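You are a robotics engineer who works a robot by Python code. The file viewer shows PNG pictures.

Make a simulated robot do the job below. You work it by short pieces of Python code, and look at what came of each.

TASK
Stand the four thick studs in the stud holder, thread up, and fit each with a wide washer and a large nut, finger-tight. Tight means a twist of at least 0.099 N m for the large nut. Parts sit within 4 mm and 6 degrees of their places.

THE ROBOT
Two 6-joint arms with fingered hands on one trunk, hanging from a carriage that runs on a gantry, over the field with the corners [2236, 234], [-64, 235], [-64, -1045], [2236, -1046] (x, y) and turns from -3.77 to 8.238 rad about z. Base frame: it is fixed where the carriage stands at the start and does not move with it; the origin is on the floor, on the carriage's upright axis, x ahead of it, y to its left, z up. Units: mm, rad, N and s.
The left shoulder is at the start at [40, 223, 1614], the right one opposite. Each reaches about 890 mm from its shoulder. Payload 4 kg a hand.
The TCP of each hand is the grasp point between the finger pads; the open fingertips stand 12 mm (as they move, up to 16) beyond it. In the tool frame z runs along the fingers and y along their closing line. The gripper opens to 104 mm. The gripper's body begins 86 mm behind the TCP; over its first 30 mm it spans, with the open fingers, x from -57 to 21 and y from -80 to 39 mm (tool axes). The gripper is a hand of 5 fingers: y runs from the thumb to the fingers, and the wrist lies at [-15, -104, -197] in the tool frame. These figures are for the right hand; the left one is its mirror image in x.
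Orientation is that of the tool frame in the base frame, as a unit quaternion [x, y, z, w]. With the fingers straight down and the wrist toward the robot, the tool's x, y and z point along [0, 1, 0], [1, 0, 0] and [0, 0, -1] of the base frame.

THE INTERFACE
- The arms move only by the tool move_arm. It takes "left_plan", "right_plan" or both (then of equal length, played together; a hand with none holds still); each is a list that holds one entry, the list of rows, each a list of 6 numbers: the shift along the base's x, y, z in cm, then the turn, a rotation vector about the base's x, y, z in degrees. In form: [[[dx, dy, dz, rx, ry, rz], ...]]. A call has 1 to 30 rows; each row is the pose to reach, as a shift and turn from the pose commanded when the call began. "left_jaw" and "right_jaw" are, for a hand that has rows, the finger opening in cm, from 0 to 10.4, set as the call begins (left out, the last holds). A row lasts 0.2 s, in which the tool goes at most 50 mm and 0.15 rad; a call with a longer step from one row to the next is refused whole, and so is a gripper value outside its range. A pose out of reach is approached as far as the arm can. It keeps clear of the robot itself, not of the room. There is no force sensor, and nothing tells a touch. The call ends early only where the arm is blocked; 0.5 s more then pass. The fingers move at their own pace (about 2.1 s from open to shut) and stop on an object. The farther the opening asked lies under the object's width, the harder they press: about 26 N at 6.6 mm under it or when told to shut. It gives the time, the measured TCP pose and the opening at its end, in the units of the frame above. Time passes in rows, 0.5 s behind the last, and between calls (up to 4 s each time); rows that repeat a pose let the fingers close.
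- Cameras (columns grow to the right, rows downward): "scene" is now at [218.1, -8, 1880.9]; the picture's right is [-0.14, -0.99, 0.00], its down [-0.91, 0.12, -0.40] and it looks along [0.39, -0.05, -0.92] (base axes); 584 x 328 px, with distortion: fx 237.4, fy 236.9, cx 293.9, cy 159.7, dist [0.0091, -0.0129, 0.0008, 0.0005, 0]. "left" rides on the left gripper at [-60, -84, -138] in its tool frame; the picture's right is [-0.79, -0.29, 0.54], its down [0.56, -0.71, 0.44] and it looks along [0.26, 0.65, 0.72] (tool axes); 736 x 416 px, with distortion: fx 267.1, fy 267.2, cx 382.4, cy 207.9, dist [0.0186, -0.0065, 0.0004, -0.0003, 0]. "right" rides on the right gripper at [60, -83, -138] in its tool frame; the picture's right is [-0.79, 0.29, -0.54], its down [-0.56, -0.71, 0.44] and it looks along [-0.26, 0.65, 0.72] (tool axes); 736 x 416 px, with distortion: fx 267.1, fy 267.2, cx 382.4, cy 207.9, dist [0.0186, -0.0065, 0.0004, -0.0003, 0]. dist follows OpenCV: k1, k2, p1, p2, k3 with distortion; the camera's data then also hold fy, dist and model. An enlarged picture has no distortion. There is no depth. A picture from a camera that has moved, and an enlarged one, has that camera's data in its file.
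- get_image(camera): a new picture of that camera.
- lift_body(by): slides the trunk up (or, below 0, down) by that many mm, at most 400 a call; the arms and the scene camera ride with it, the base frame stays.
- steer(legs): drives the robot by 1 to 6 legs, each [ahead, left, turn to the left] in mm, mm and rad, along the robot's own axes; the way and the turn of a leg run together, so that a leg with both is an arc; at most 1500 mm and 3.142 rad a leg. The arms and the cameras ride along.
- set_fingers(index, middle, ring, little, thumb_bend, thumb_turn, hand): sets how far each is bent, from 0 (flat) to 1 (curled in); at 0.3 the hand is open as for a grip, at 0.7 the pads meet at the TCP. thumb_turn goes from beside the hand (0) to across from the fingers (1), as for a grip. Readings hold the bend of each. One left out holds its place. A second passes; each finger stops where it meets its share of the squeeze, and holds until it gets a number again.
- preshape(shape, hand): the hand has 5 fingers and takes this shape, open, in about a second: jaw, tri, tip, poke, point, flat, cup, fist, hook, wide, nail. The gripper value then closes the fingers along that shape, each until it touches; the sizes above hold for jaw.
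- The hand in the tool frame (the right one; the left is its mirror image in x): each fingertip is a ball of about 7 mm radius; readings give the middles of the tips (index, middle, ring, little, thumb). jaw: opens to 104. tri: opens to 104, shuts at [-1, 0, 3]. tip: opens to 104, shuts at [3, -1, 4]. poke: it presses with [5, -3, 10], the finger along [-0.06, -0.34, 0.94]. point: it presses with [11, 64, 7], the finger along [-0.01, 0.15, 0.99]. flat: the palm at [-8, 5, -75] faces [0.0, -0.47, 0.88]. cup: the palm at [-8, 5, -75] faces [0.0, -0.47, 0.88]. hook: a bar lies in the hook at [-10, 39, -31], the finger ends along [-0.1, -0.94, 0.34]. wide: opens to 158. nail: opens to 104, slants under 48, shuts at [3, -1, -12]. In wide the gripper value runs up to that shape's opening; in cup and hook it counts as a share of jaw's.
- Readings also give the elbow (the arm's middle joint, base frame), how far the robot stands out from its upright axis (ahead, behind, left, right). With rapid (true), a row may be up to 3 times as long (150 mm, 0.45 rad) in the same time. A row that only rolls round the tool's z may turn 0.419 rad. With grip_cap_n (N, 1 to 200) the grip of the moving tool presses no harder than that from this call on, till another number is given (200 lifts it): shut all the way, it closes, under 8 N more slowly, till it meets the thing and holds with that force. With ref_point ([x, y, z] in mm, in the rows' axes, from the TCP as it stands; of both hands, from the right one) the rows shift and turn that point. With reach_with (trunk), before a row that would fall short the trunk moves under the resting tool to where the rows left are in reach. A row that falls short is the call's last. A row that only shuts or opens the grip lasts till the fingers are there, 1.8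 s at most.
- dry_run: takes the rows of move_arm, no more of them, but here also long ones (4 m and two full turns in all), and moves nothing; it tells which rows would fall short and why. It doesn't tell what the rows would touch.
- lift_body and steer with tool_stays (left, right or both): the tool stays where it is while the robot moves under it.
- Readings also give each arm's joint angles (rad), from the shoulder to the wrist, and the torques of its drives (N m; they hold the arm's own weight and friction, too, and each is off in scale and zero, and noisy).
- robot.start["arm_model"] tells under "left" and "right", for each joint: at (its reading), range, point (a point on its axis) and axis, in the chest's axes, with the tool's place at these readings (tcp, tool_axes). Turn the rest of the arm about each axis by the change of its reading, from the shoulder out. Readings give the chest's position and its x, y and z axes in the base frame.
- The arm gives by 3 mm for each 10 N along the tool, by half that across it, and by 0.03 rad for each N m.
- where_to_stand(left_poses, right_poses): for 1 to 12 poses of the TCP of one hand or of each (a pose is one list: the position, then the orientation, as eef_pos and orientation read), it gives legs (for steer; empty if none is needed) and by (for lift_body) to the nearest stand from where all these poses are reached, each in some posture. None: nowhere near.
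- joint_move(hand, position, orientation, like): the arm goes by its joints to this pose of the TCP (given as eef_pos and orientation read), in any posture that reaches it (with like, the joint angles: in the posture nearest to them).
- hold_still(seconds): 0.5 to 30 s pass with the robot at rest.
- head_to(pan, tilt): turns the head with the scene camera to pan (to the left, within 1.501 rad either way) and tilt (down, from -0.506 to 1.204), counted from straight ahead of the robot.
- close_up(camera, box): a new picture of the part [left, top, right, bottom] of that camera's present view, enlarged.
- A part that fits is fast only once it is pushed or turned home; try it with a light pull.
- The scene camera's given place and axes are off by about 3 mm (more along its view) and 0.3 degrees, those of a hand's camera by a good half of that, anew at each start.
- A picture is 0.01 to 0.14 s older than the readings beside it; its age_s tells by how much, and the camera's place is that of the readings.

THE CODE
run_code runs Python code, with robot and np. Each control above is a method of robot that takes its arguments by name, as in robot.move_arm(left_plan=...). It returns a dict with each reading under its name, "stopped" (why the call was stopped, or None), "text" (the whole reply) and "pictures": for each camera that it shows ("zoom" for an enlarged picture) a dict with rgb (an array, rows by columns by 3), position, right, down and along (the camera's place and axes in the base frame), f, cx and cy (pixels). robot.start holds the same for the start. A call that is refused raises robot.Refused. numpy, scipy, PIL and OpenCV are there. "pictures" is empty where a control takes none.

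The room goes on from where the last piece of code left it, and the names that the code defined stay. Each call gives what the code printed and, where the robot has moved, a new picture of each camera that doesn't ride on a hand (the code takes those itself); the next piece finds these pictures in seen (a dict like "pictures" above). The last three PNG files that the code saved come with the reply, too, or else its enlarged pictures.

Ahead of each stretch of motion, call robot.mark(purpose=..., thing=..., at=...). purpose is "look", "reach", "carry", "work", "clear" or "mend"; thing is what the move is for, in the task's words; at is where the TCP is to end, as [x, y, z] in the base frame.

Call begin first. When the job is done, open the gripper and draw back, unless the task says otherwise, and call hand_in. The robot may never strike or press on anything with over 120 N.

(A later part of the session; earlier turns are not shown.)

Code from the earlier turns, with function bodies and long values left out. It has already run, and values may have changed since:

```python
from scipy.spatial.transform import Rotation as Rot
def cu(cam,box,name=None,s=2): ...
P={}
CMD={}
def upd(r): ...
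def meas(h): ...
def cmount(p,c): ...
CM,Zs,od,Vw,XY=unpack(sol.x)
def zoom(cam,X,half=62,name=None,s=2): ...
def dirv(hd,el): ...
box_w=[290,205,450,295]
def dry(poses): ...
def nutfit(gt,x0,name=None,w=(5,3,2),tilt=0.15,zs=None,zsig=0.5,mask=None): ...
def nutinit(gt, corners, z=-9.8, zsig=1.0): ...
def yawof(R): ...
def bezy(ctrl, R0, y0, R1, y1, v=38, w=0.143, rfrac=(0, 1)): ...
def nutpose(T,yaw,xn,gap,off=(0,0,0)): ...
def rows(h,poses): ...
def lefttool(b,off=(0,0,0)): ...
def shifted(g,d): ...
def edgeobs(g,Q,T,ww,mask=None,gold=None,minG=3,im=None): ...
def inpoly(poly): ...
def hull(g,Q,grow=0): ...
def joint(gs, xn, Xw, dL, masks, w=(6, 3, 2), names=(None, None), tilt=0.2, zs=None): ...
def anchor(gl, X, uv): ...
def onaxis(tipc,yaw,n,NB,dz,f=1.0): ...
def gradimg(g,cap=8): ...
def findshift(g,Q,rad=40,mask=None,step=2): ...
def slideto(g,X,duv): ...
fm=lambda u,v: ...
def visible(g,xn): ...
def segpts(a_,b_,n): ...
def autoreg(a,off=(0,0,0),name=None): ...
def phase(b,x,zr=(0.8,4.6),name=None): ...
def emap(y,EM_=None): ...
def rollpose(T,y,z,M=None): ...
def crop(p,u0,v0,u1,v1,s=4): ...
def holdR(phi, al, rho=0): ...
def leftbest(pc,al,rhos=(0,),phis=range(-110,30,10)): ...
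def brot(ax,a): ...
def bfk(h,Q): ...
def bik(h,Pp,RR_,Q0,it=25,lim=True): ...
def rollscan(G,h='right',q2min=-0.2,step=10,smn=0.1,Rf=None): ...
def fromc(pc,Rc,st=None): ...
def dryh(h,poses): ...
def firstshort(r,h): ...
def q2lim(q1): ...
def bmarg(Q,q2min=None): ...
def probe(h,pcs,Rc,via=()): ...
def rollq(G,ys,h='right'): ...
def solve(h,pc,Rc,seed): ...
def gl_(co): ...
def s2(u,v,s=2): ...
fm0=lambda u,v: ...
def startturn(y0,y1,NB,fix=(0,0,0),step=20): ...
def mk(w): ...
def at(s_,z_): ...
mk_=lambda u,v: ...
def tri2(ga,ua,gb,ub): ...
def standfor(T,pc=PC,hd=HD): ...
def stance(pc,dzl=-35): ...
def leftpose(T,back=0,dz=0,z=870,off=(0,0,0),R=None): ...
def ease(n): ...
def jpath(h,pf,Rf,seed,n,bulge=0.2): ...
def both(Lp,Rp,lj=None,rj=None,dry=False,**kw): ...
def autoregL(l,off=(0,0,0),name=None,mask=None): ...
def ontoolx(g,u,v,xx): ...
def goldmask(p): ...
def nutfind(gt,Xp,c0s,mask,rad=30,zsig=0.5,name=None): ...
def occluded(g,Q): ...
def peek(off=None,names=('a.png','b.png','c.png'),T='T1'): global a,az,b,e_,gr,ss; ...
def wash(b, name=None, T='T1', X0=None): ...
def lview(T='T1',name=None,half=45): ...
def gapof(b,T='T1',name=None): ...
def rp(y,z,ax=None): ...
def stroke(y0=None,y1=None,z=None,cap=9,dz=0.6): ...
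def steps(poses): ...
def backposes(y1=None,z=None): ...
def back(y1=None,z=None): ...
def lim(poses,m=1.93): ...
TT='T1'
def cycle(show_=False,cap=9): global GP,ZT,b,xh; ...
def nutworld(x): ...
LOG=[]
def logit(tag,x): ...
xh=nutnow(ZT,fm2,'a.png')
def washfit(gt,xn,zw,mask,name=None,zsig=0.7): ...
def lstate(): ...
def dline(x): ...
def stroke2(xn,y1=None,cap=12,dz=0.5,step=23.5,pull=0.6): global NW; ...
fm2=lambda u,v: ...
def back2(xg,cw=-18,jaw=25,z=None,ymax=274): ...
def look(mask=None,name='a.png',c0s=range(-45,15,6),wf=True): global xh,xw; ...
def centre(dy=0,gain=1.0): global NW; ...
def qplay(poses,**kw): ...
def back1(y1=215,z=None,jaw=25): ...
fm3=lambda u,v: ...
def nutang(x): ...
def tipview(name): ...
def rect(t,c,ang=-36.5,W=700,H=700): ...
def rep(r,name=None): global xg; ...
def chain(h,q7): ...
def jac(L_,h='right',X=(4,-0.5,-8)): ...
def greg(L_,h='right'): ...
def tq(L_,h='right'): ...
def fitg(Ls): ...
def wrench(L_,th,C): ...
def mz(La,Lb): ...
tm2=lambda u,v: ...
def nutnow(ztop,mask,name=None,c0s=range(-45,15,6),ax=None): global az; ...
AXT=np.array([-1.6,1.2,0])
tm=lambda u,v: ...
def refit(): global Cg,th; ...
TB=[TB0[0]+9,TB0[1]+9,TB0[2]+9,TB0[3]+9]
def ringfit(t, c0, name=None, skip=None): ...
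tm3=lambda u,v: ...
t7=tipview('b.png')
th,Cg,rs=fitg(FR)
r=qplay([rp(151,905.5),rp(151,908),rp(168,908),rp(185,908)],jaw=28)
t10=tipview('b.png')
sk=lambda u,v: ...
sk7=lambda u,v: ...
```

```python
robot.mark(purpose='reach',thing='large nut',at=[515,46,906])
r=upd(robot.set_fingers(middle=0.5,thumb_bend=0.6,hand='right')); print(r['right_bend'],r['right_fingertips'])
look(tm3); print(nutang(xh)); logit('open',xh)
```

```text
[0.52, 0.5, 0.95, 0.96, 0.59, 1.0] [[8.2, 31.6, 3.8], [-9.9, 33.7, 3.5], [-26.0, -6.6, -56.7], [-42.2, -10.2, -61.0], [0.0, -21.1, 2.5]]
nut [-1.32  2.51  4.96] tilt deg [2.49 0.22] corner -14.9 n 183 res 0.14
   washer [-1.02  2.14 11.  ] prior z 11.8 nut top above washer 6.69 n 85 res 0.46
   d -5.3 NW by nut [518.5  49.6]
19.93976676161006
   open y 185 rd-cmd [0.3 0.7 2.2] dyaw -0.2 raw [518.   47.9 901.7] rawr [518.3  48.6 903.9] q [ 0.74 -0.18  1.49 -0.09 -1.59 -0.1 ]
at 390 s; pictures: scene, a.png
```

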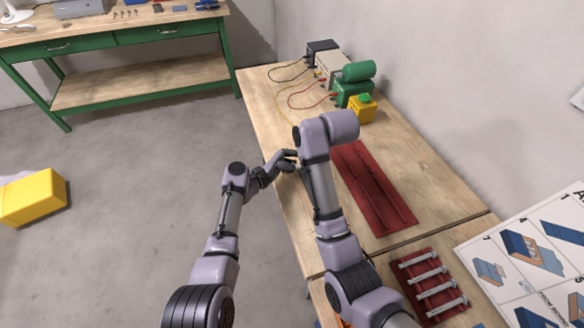

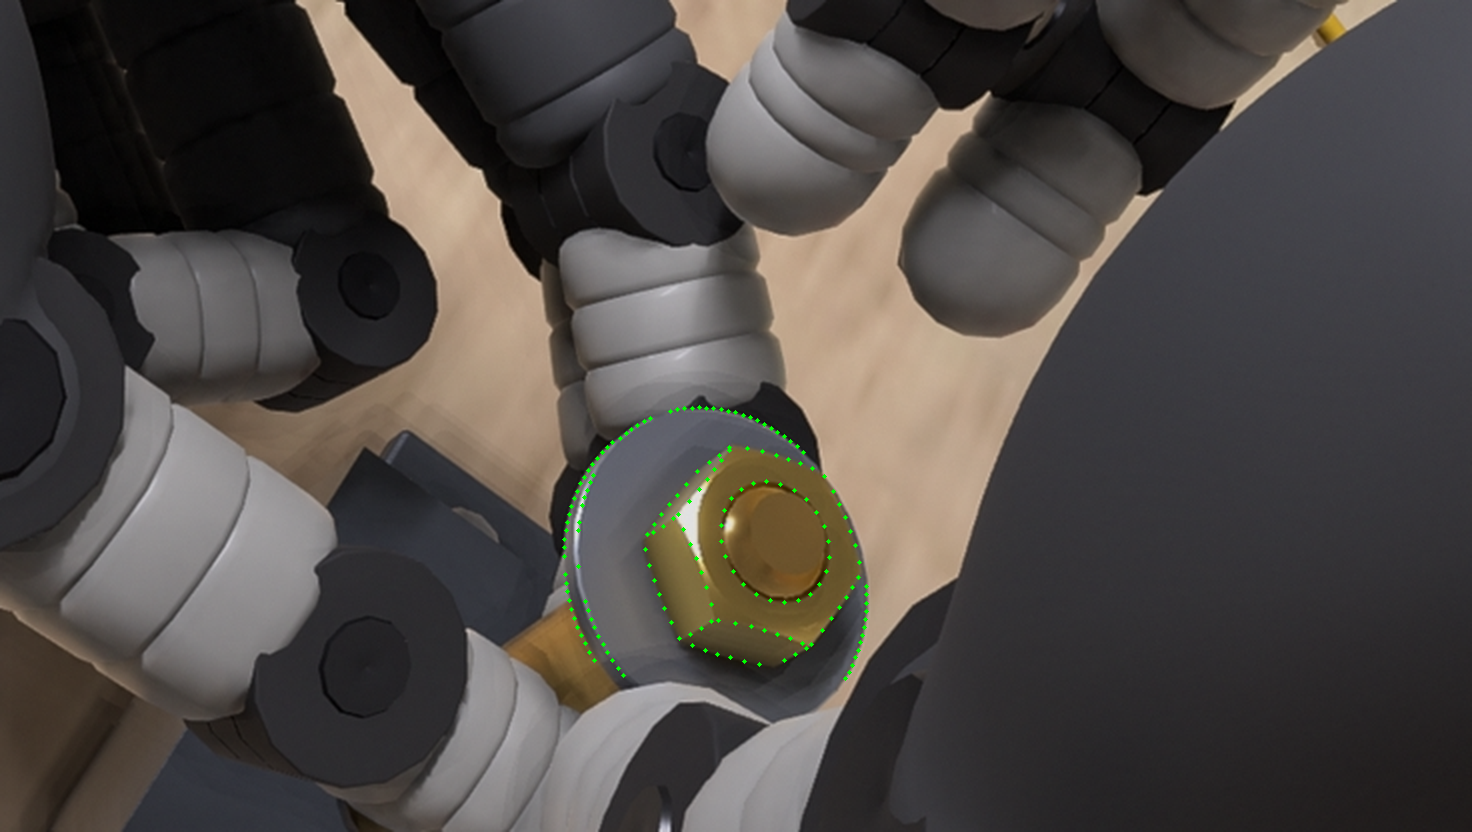

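```python
NW=nutworld(np.array([-1.2,2.4,0])); HN=20.0; THB=np.array([0.5,-20.1,0])
def tp(y,a_,s_,zb):
    n=dirv(HN,0); t_=dirv(HN-90,0); p,R=rp(y,zb+2.9,THB); return p+a_*n+s_*t_,R
def frep(r,B,name=None):
    d=tq(r)-tq(B); J=jac(r,X=(0.5,-15,2.5)); sg=np.array([0.6,0.5,0.35,0.1,0.1,0.04])
    H=J.T@(J/sg[:,None]**2)+np.diag(1/np.array([30,30,30,0.03,0.03,0.03])**2); w=np.linalg.solve(H,J.T@(d/sg**2)); F=CMD['right'][1]@w[:3]
    e=meas('right')[0]-CMD['right'][0]; n=dirv(HN,0); t_=dirv(HN-90,0)
    print(r['t'],'press',round(-F@n,1),'drag',round(F@t_,1),'down',round(-F[2],1),'| give n,t,z',round(e@n,1),round(e@t_,1),round(e[2],1),'thumb',r['right_fingertips'][4],lstate())
    return F
r=qplay([tp(193,21,1,904.2),tp(199,18,0.5,903.4),tp(205,15,0,903.0)]); B1=r; frep(r,B1); t11=tipview('a.png')
robot.mark(purpose='work',thing='large nut, finger-tight',at=[505,42,905])
r=qplay([tp(205,11,0,902.5),tp(205,7,0,902)],grip_cap_n=200); frep(r,B1); t12=tipview('b.png')
```

```text
390.8 press 0.0 drag 0.0 down -0.0 | give n,t,z 2.6 -2.3 3.6 thumb [-0.9, -22.0, 4.1] (array([ 1.6,  3.5, -2.3]), 5.4)
391.7 press 5.0 drag 0.2 down 2.3 | give n,t,z 3.0 -3.2 2.1 thumb [-0.6, -23.6, 2.4] (array([ 1.4,  3.8, -2.3]), 5.4)
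at 392 s; pictures: scene, a.png, b.png
```

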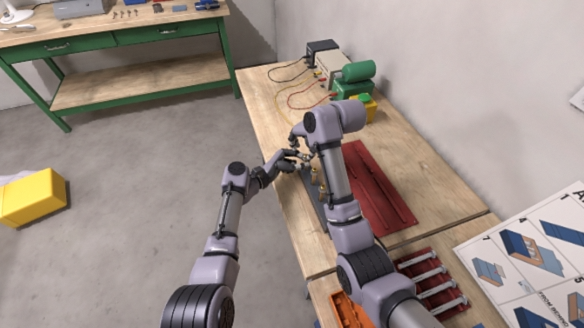

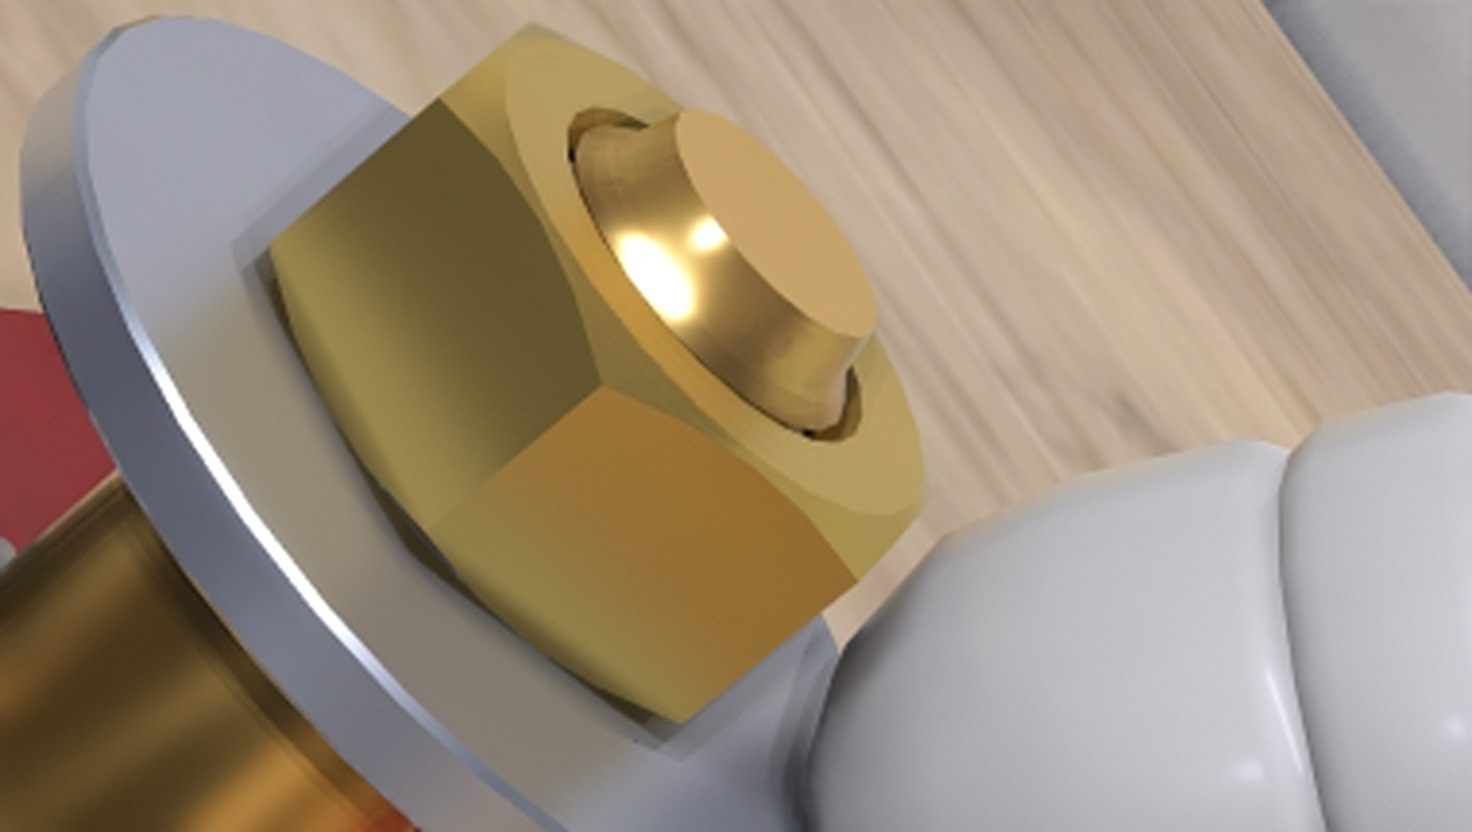

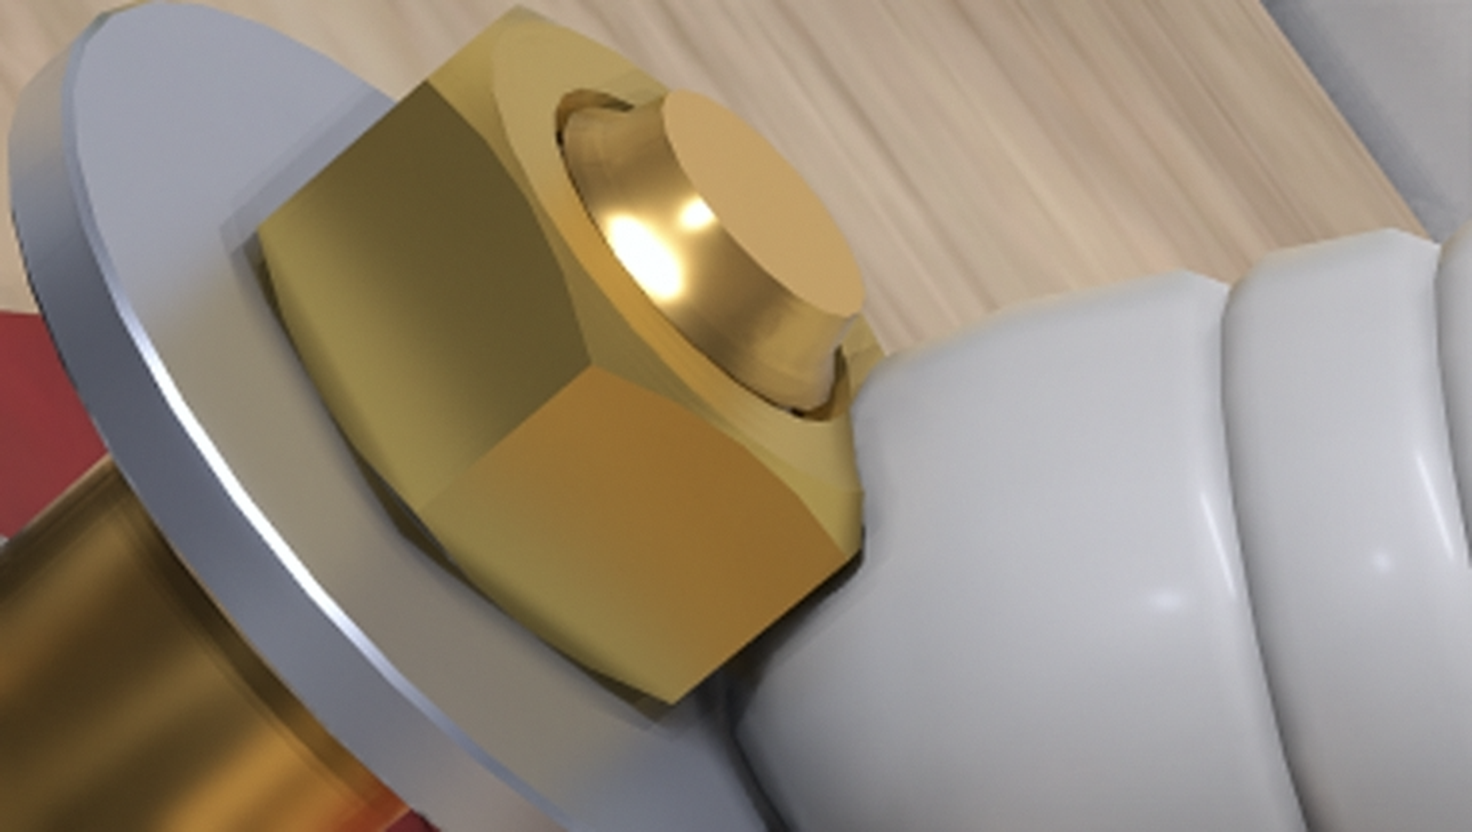

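```python
r=qplay([tp(205,3,0.5,901.5),tp(205,-1,1,901)]); frep(r,B1); t13=tipview('a.png')
```

```text
392.4 press 10.6 drag 1.0 down 6.6 | give n,t,z 4.7 -4.0 5.9 thumb [-0.2, -26.4, 3.1] (array([ 2.7,  4.4, -2.7]), 5.5)
at 392 s; pictures: scene, a.png
```

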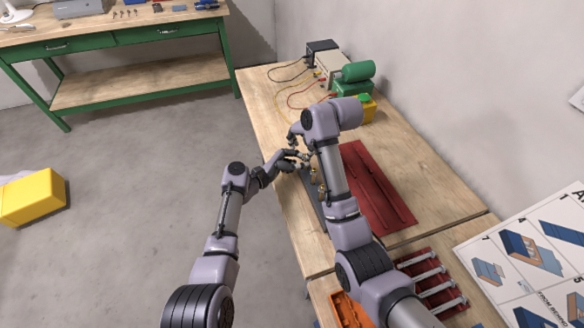

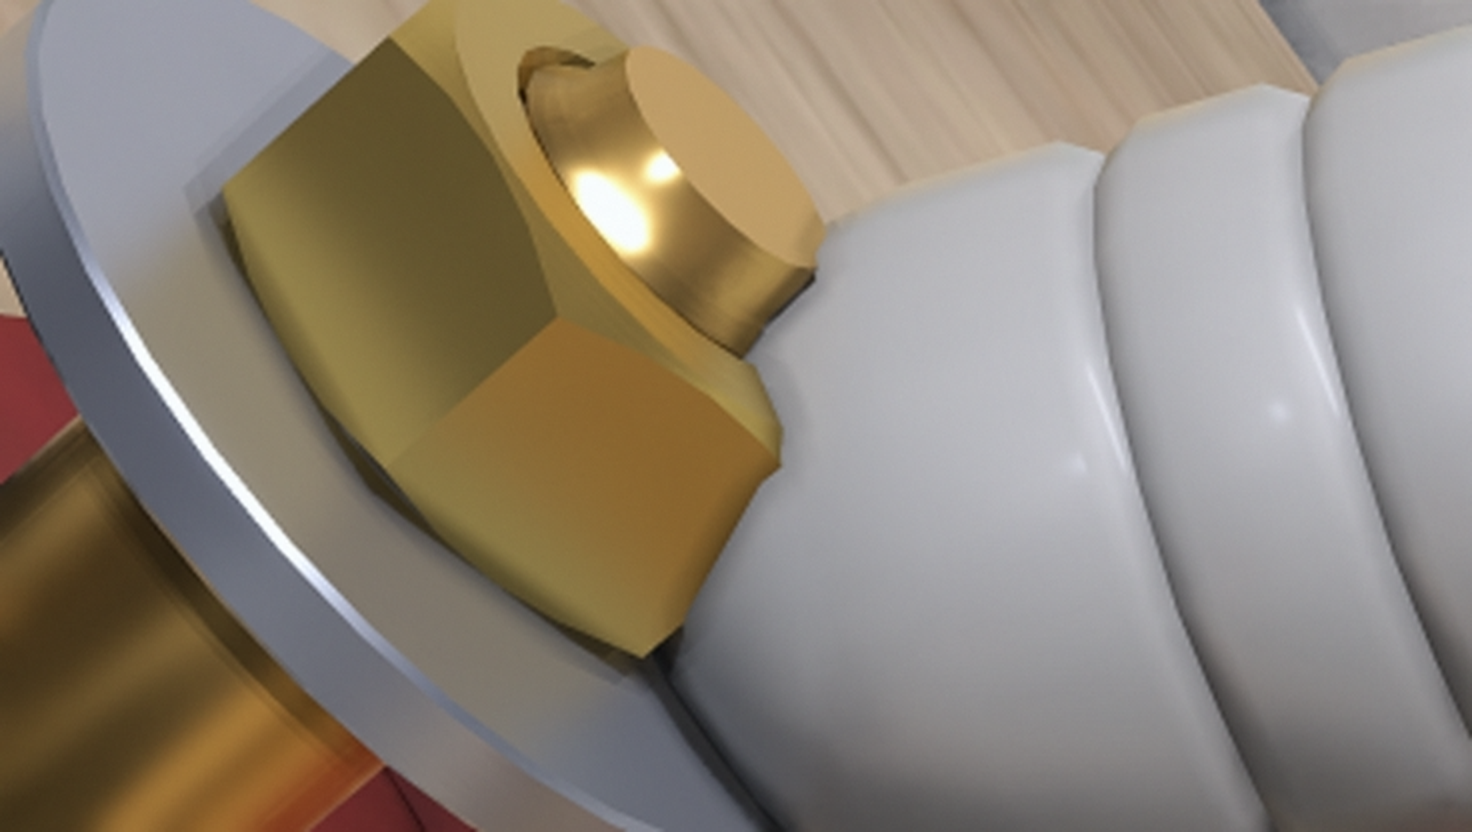

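```python
r=qplay([tp(205,-1,5,900.5),tp(205,-1,9,900)]); frep(r,B1); print(wrench(r,th,Cg)[0].round(3)); t14=tipview('a.png')
r=qplay([tp(205,-1,13,900),tp(205,-1,16,900)]); frep(r,B1); t15=tipview('b.png')
```

```text
393.3 press 8.8 drag 5.2 down 5.4 | give n,t,z 7.0 -7.2 4.8 thumb [-2.9, -26.7, 3.0] (array([ 3.8,  8.9, -2. ]), 4.1)
[ 5.19 11.24  6.95 -0.01  0.02 -0.09]
393.9 press 9.7 drag 5.6 down 7.9 | give n,t,z 6.2 -7.2 6.8 thumb [-2.9, -26.7, 3.0] (array([ 3.9,  9. , -2. ]), 4.1)
at 394 s; pictures: scene, a.png, b.png
```

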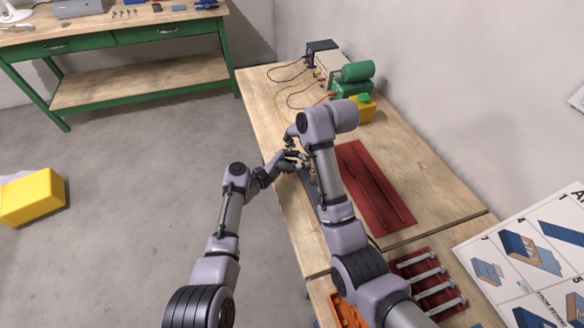

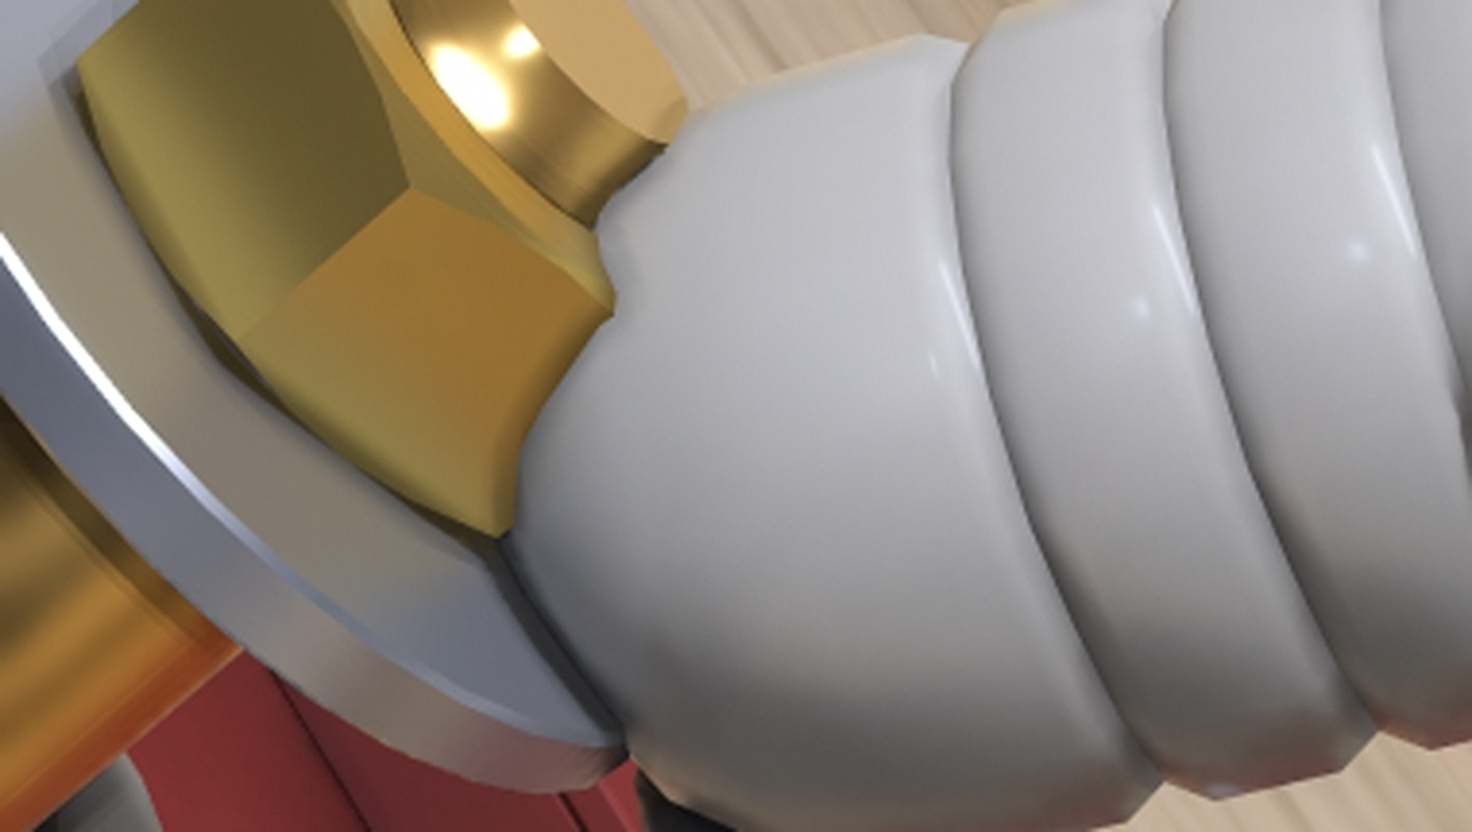

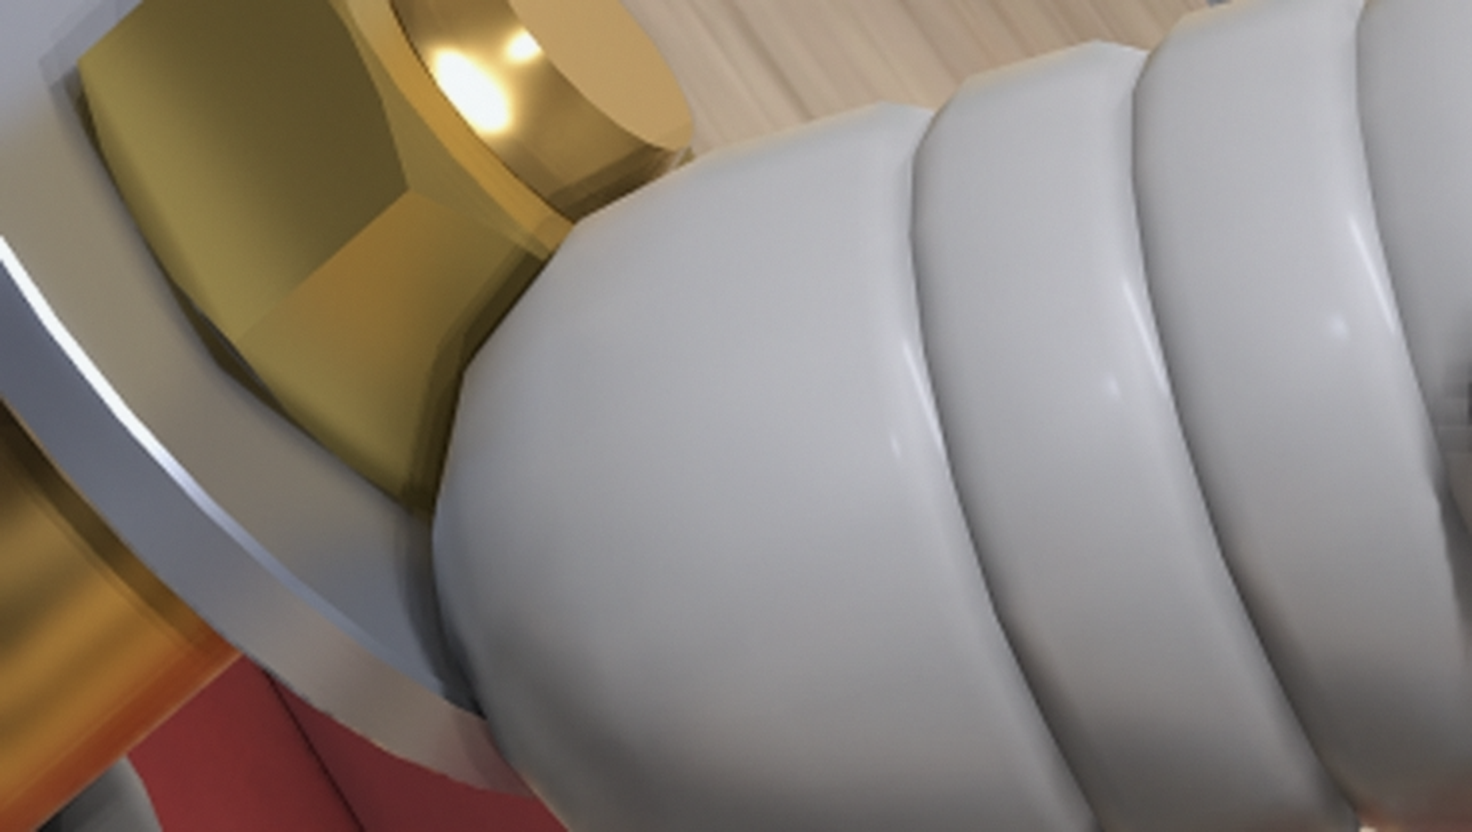

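```python
robot.mark(purpose='clear',thing='large nut',at=[521,50,938])
r=qplay([tp(205,8,11,902),tp(205,17,7,906),tp(211,21,3,915),tp(219,21,0,926),tp(227,21,0,934),tp(235,21,0,936)]); print(r['t'],lstate())
r=upd(robot.preshape(shape='nail',hand='right')); print(r['t'])
AXP=np.array([4.0,-0.6,0]); NW=np.array([519.0,48.0])
robot.mark(purpose='reach',thing='large nut',at=[516,47,896])
r=qplay([rp(y,z) for y,z in zip((238,241,244,247,250,253,256,259,260),(938,936,933,928,921,913,905,899,897))],jaw=27); print(r['t'],r['right_fingertips'],lstate())
ZT=902.5; look(fm2); print(nutang(xh)); logit('open',xh); t16=cu('left',[TB[0]-8,TB[1]-8,TB[2]-8,TB[3]-8],'b.png'); ss=zoom('scene',P['T1']+[0,-5,-10],22,'c.png')
```

```text
396.2 (array([ 6.1,  9.2, -1.8]), 3.9)
397.1
399.5 [[7.7, 19.8, -11.4], [-9.8, -4.2, -46.5], [-26.3, -7.3, -55.2], [-41.7, -9.0, -62.1], [0.9, -20.7, -13.1]] (array([ 6.1,  9.3, -1.9]), 3.9)
nut [ 5.91 -0.22 -6.31] tilt deg [0.43 2.14] corner 0.6 n 200 res 0.21
   washer [4.9  1.83 3.06] prior z 0.8 nut top above washer 6.38 n 113 res 0.55
   d 2.4 NW by nut [520.8  47.3]
19.391168287051514
   open y 260 rd-cmd [-0.3  2.5  1.5] dyaw -0.1 raw [519.6  45.1 902. ] rawr [519.2  47.6 903.5] q [ 1.09  0.03  0.88  0.68 -1.83 -1.25]
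at 400 s; pictures: scene, a.png, b.png, c.png
```

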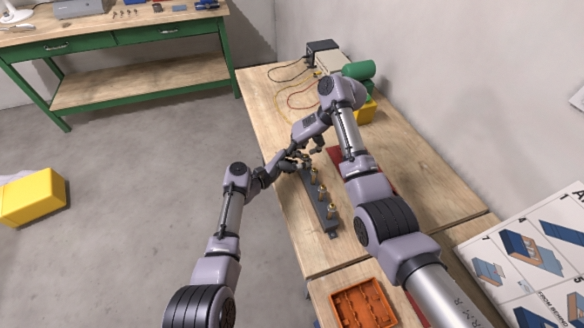

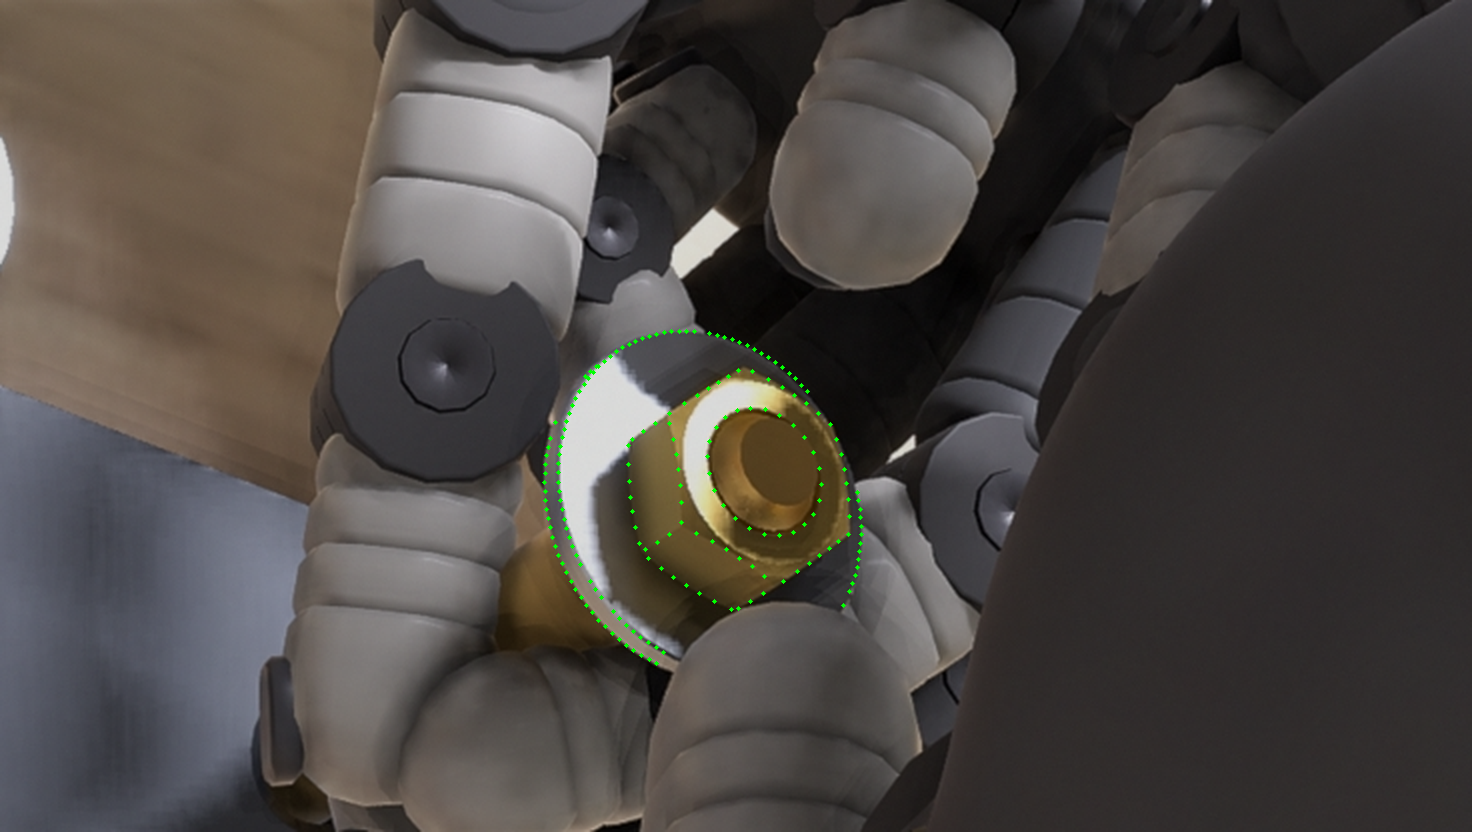

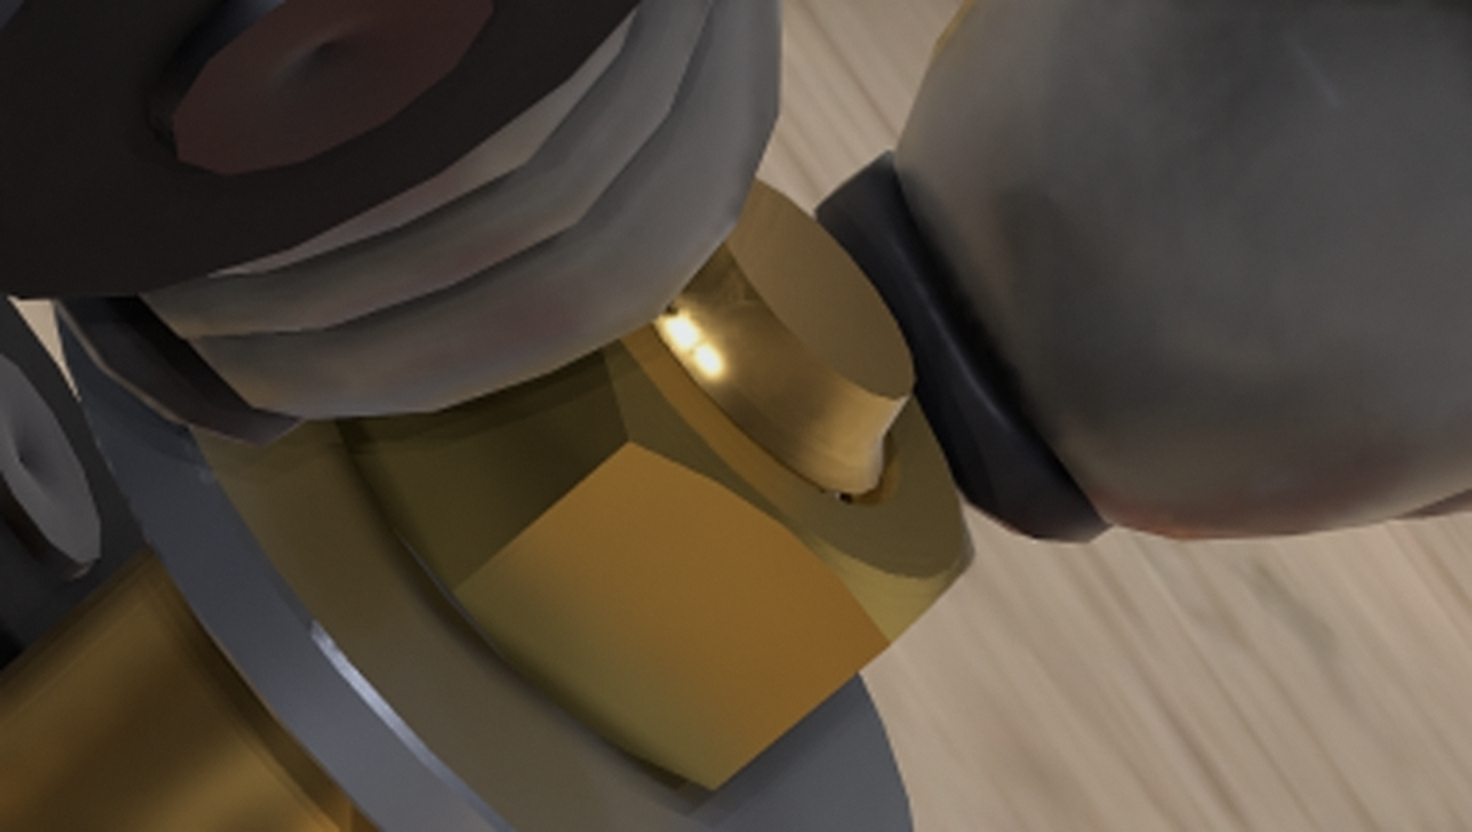

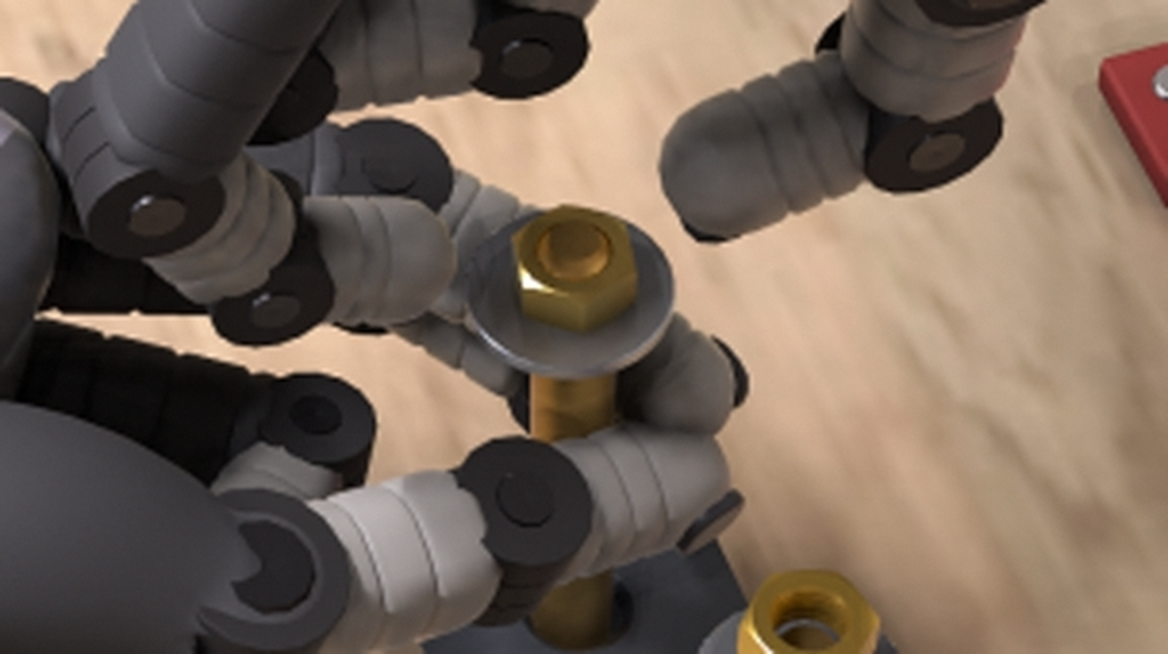

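```python
NW=nutworld(np.array([5.5,0.6,0])); HN=259.4; IXB=np.array([8.4,20.6,0])
def ip(a_,s_,z,y=None):
    n=dirv(HN,0); t_=dirv(HN-90,0); p,R=rp(y or 260,z,IXB); return p+a_*n+s_*t_,R
def frep(r,B,X=(8,16,-5)):
    d=tq(r)-tq(B); J=jac(r,X=X); sg=np.array([0.6,0.5,0.35,0.1,0.1,0.04])
    H=J.T@(J/sg[:,None]**2)+np.diag(1/np.array([30,30,30,0.03,0.03,0.03])**2); w=np.linalg.solve(H,J.T@(d/sg**2)); F=CMD['right'][1]@w[:3]
    e=meas('right')[0]-CMD['right'][0]; n=dirv(HN,0); t_=dirv(HN-90,0)
    print(r['t'],'press',round(-F@n,1),'drag',round(F@t_,1),'down',round(-F[2],1),'| give n,t,z',round(e@n,1),round(e@t_,1),round(e[2],1),'index',r['right_fingertips'][0],r['right_bend'][0],lstate())
    return F
B1=r
robot.mark(purpose='work',thing='large nut, finger-tight',at=[519,65,893])
r=qplay([ip(16,0,896),ip(13,0,893.5),ip(11,0,892),ip(6,0,891.5),ip(1,0,891.5),ip(-4,0,891.5)]); frep(r,B1)
az=cmount(cu('right',box_w,'a.png'),CM['r']); ss=zoom('scene',P['T1']+[0,-5,-10],22,'c.png'); b=lview(TT,'b.png',half=55)
```

```text
401.2 press 8.2 drag 0.0 down 3.6 | give n,t,z 3.4 -0.2 3.6 index [7.9, 25.6, -11.4] 0.66 (array([ 4.8,  9.6, -3.2]), 3.8)
at 401 s; pictures: scene, a.png, c.png, b.png
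```

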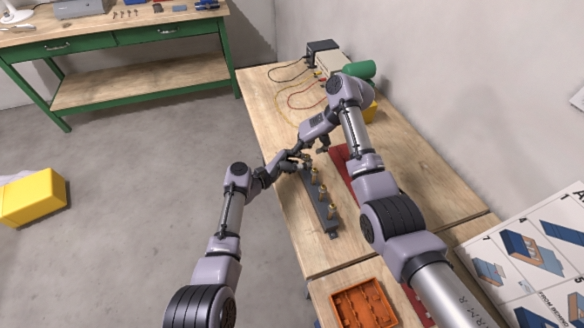

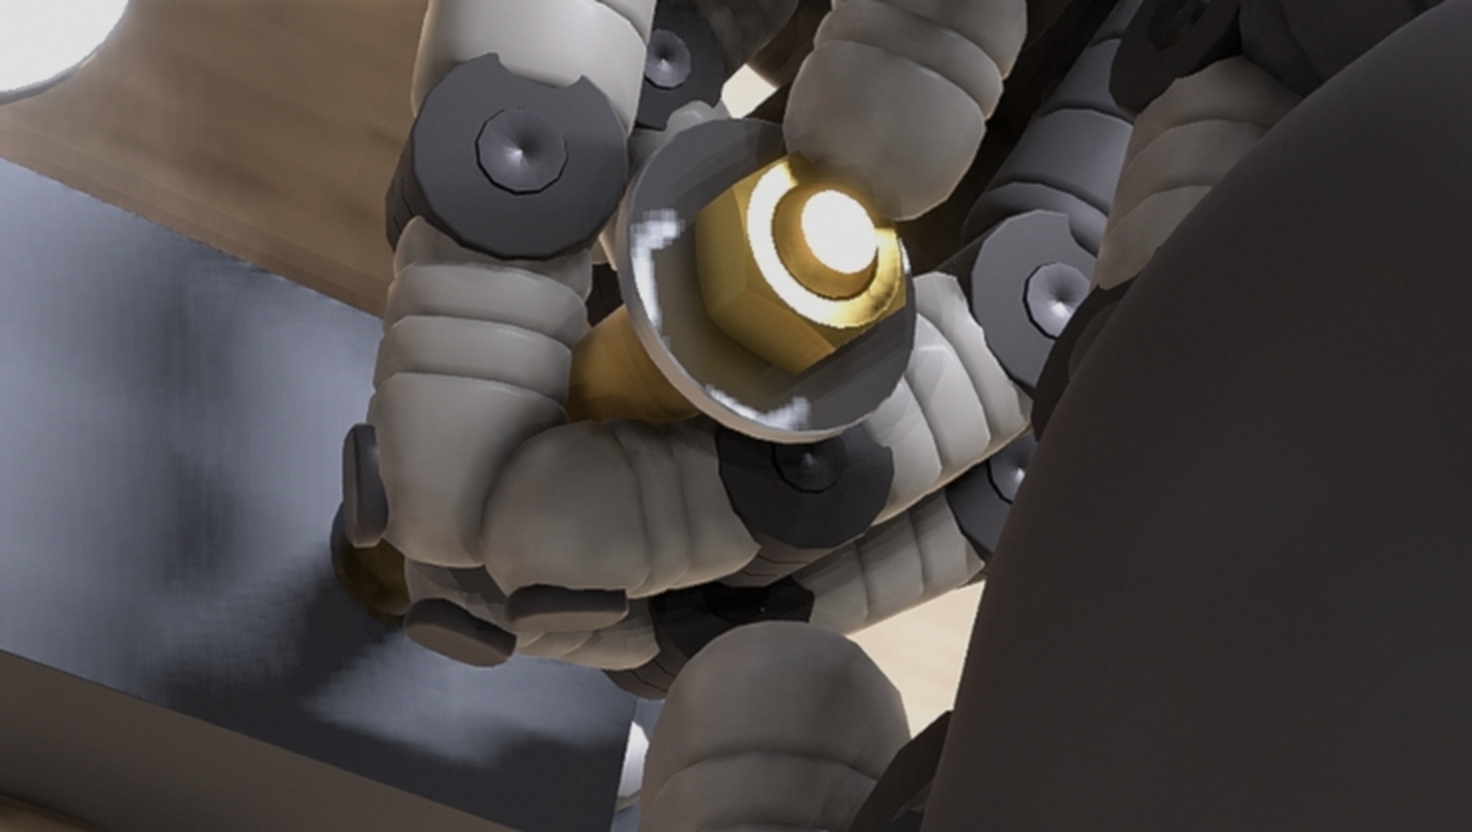

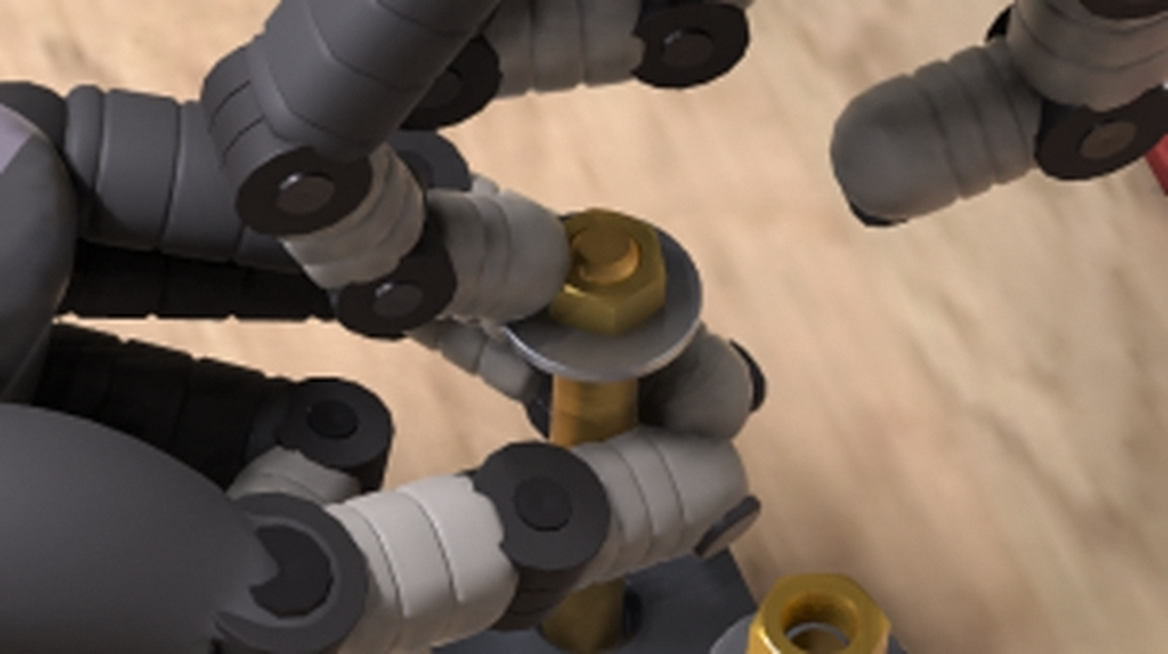

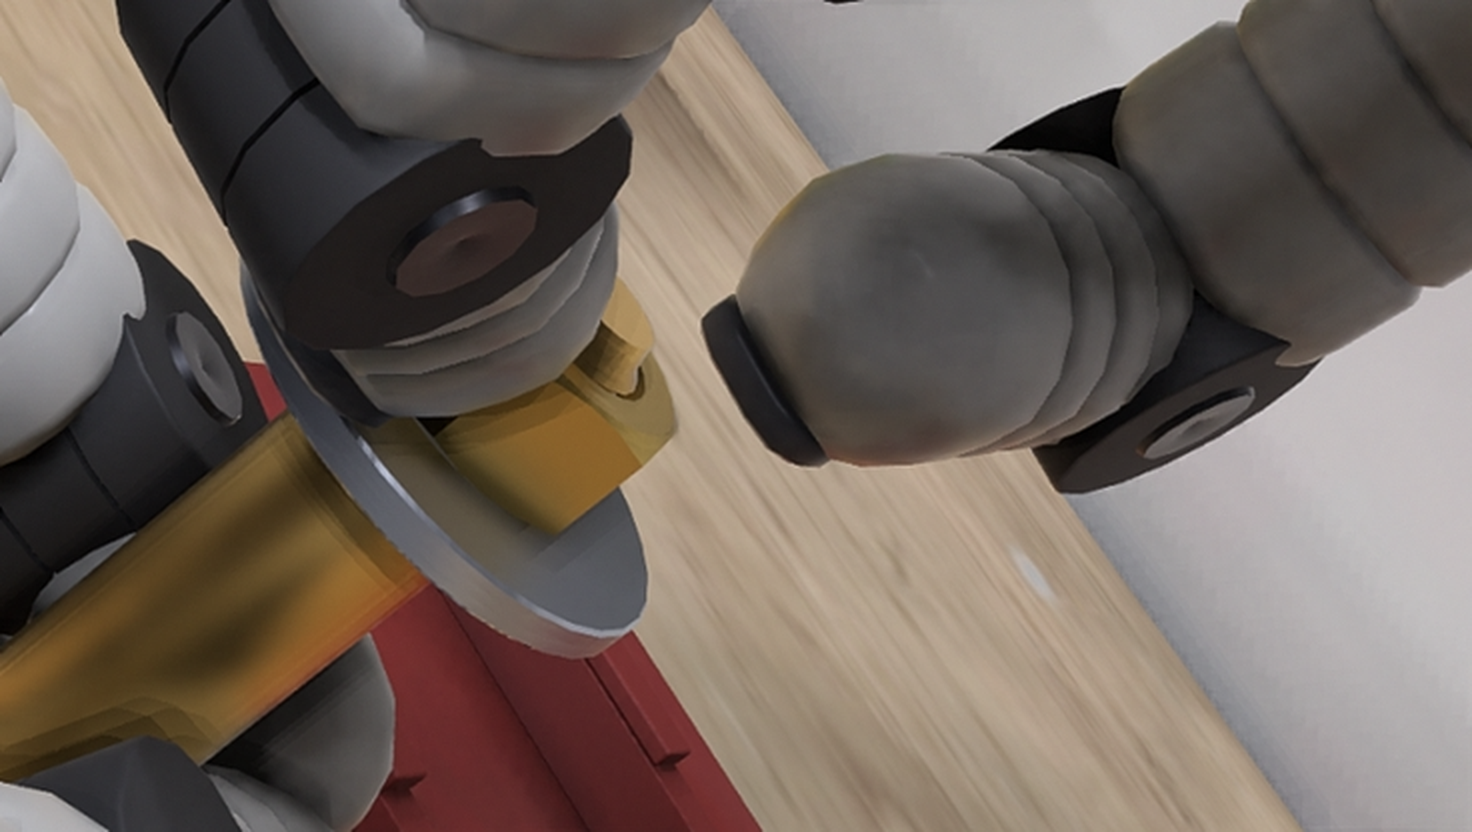

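```python
r=qplay([ip(-9,0,891),ip(-14,0,890.5)]); frep(r,B1)
az=cmount(cu('right',[300,180,460,270],'a.png'),CM['r']); ss=zoom('scene',P['T1']+[0,-5,-10],22,'c.png'); b=lview(TT,'b.png',half=55)
```

```text
402.3 press 17.0 drag -0.6 down 6.0 | give n,t,z 8.0 -0.7 6.0 index [8.6, 25.4, -10.4] 0.66 (array([ 7.4, 11. , -2.6]), 2.8)
at 402 s; pictures: scene, a.png, c.png, b.png
```

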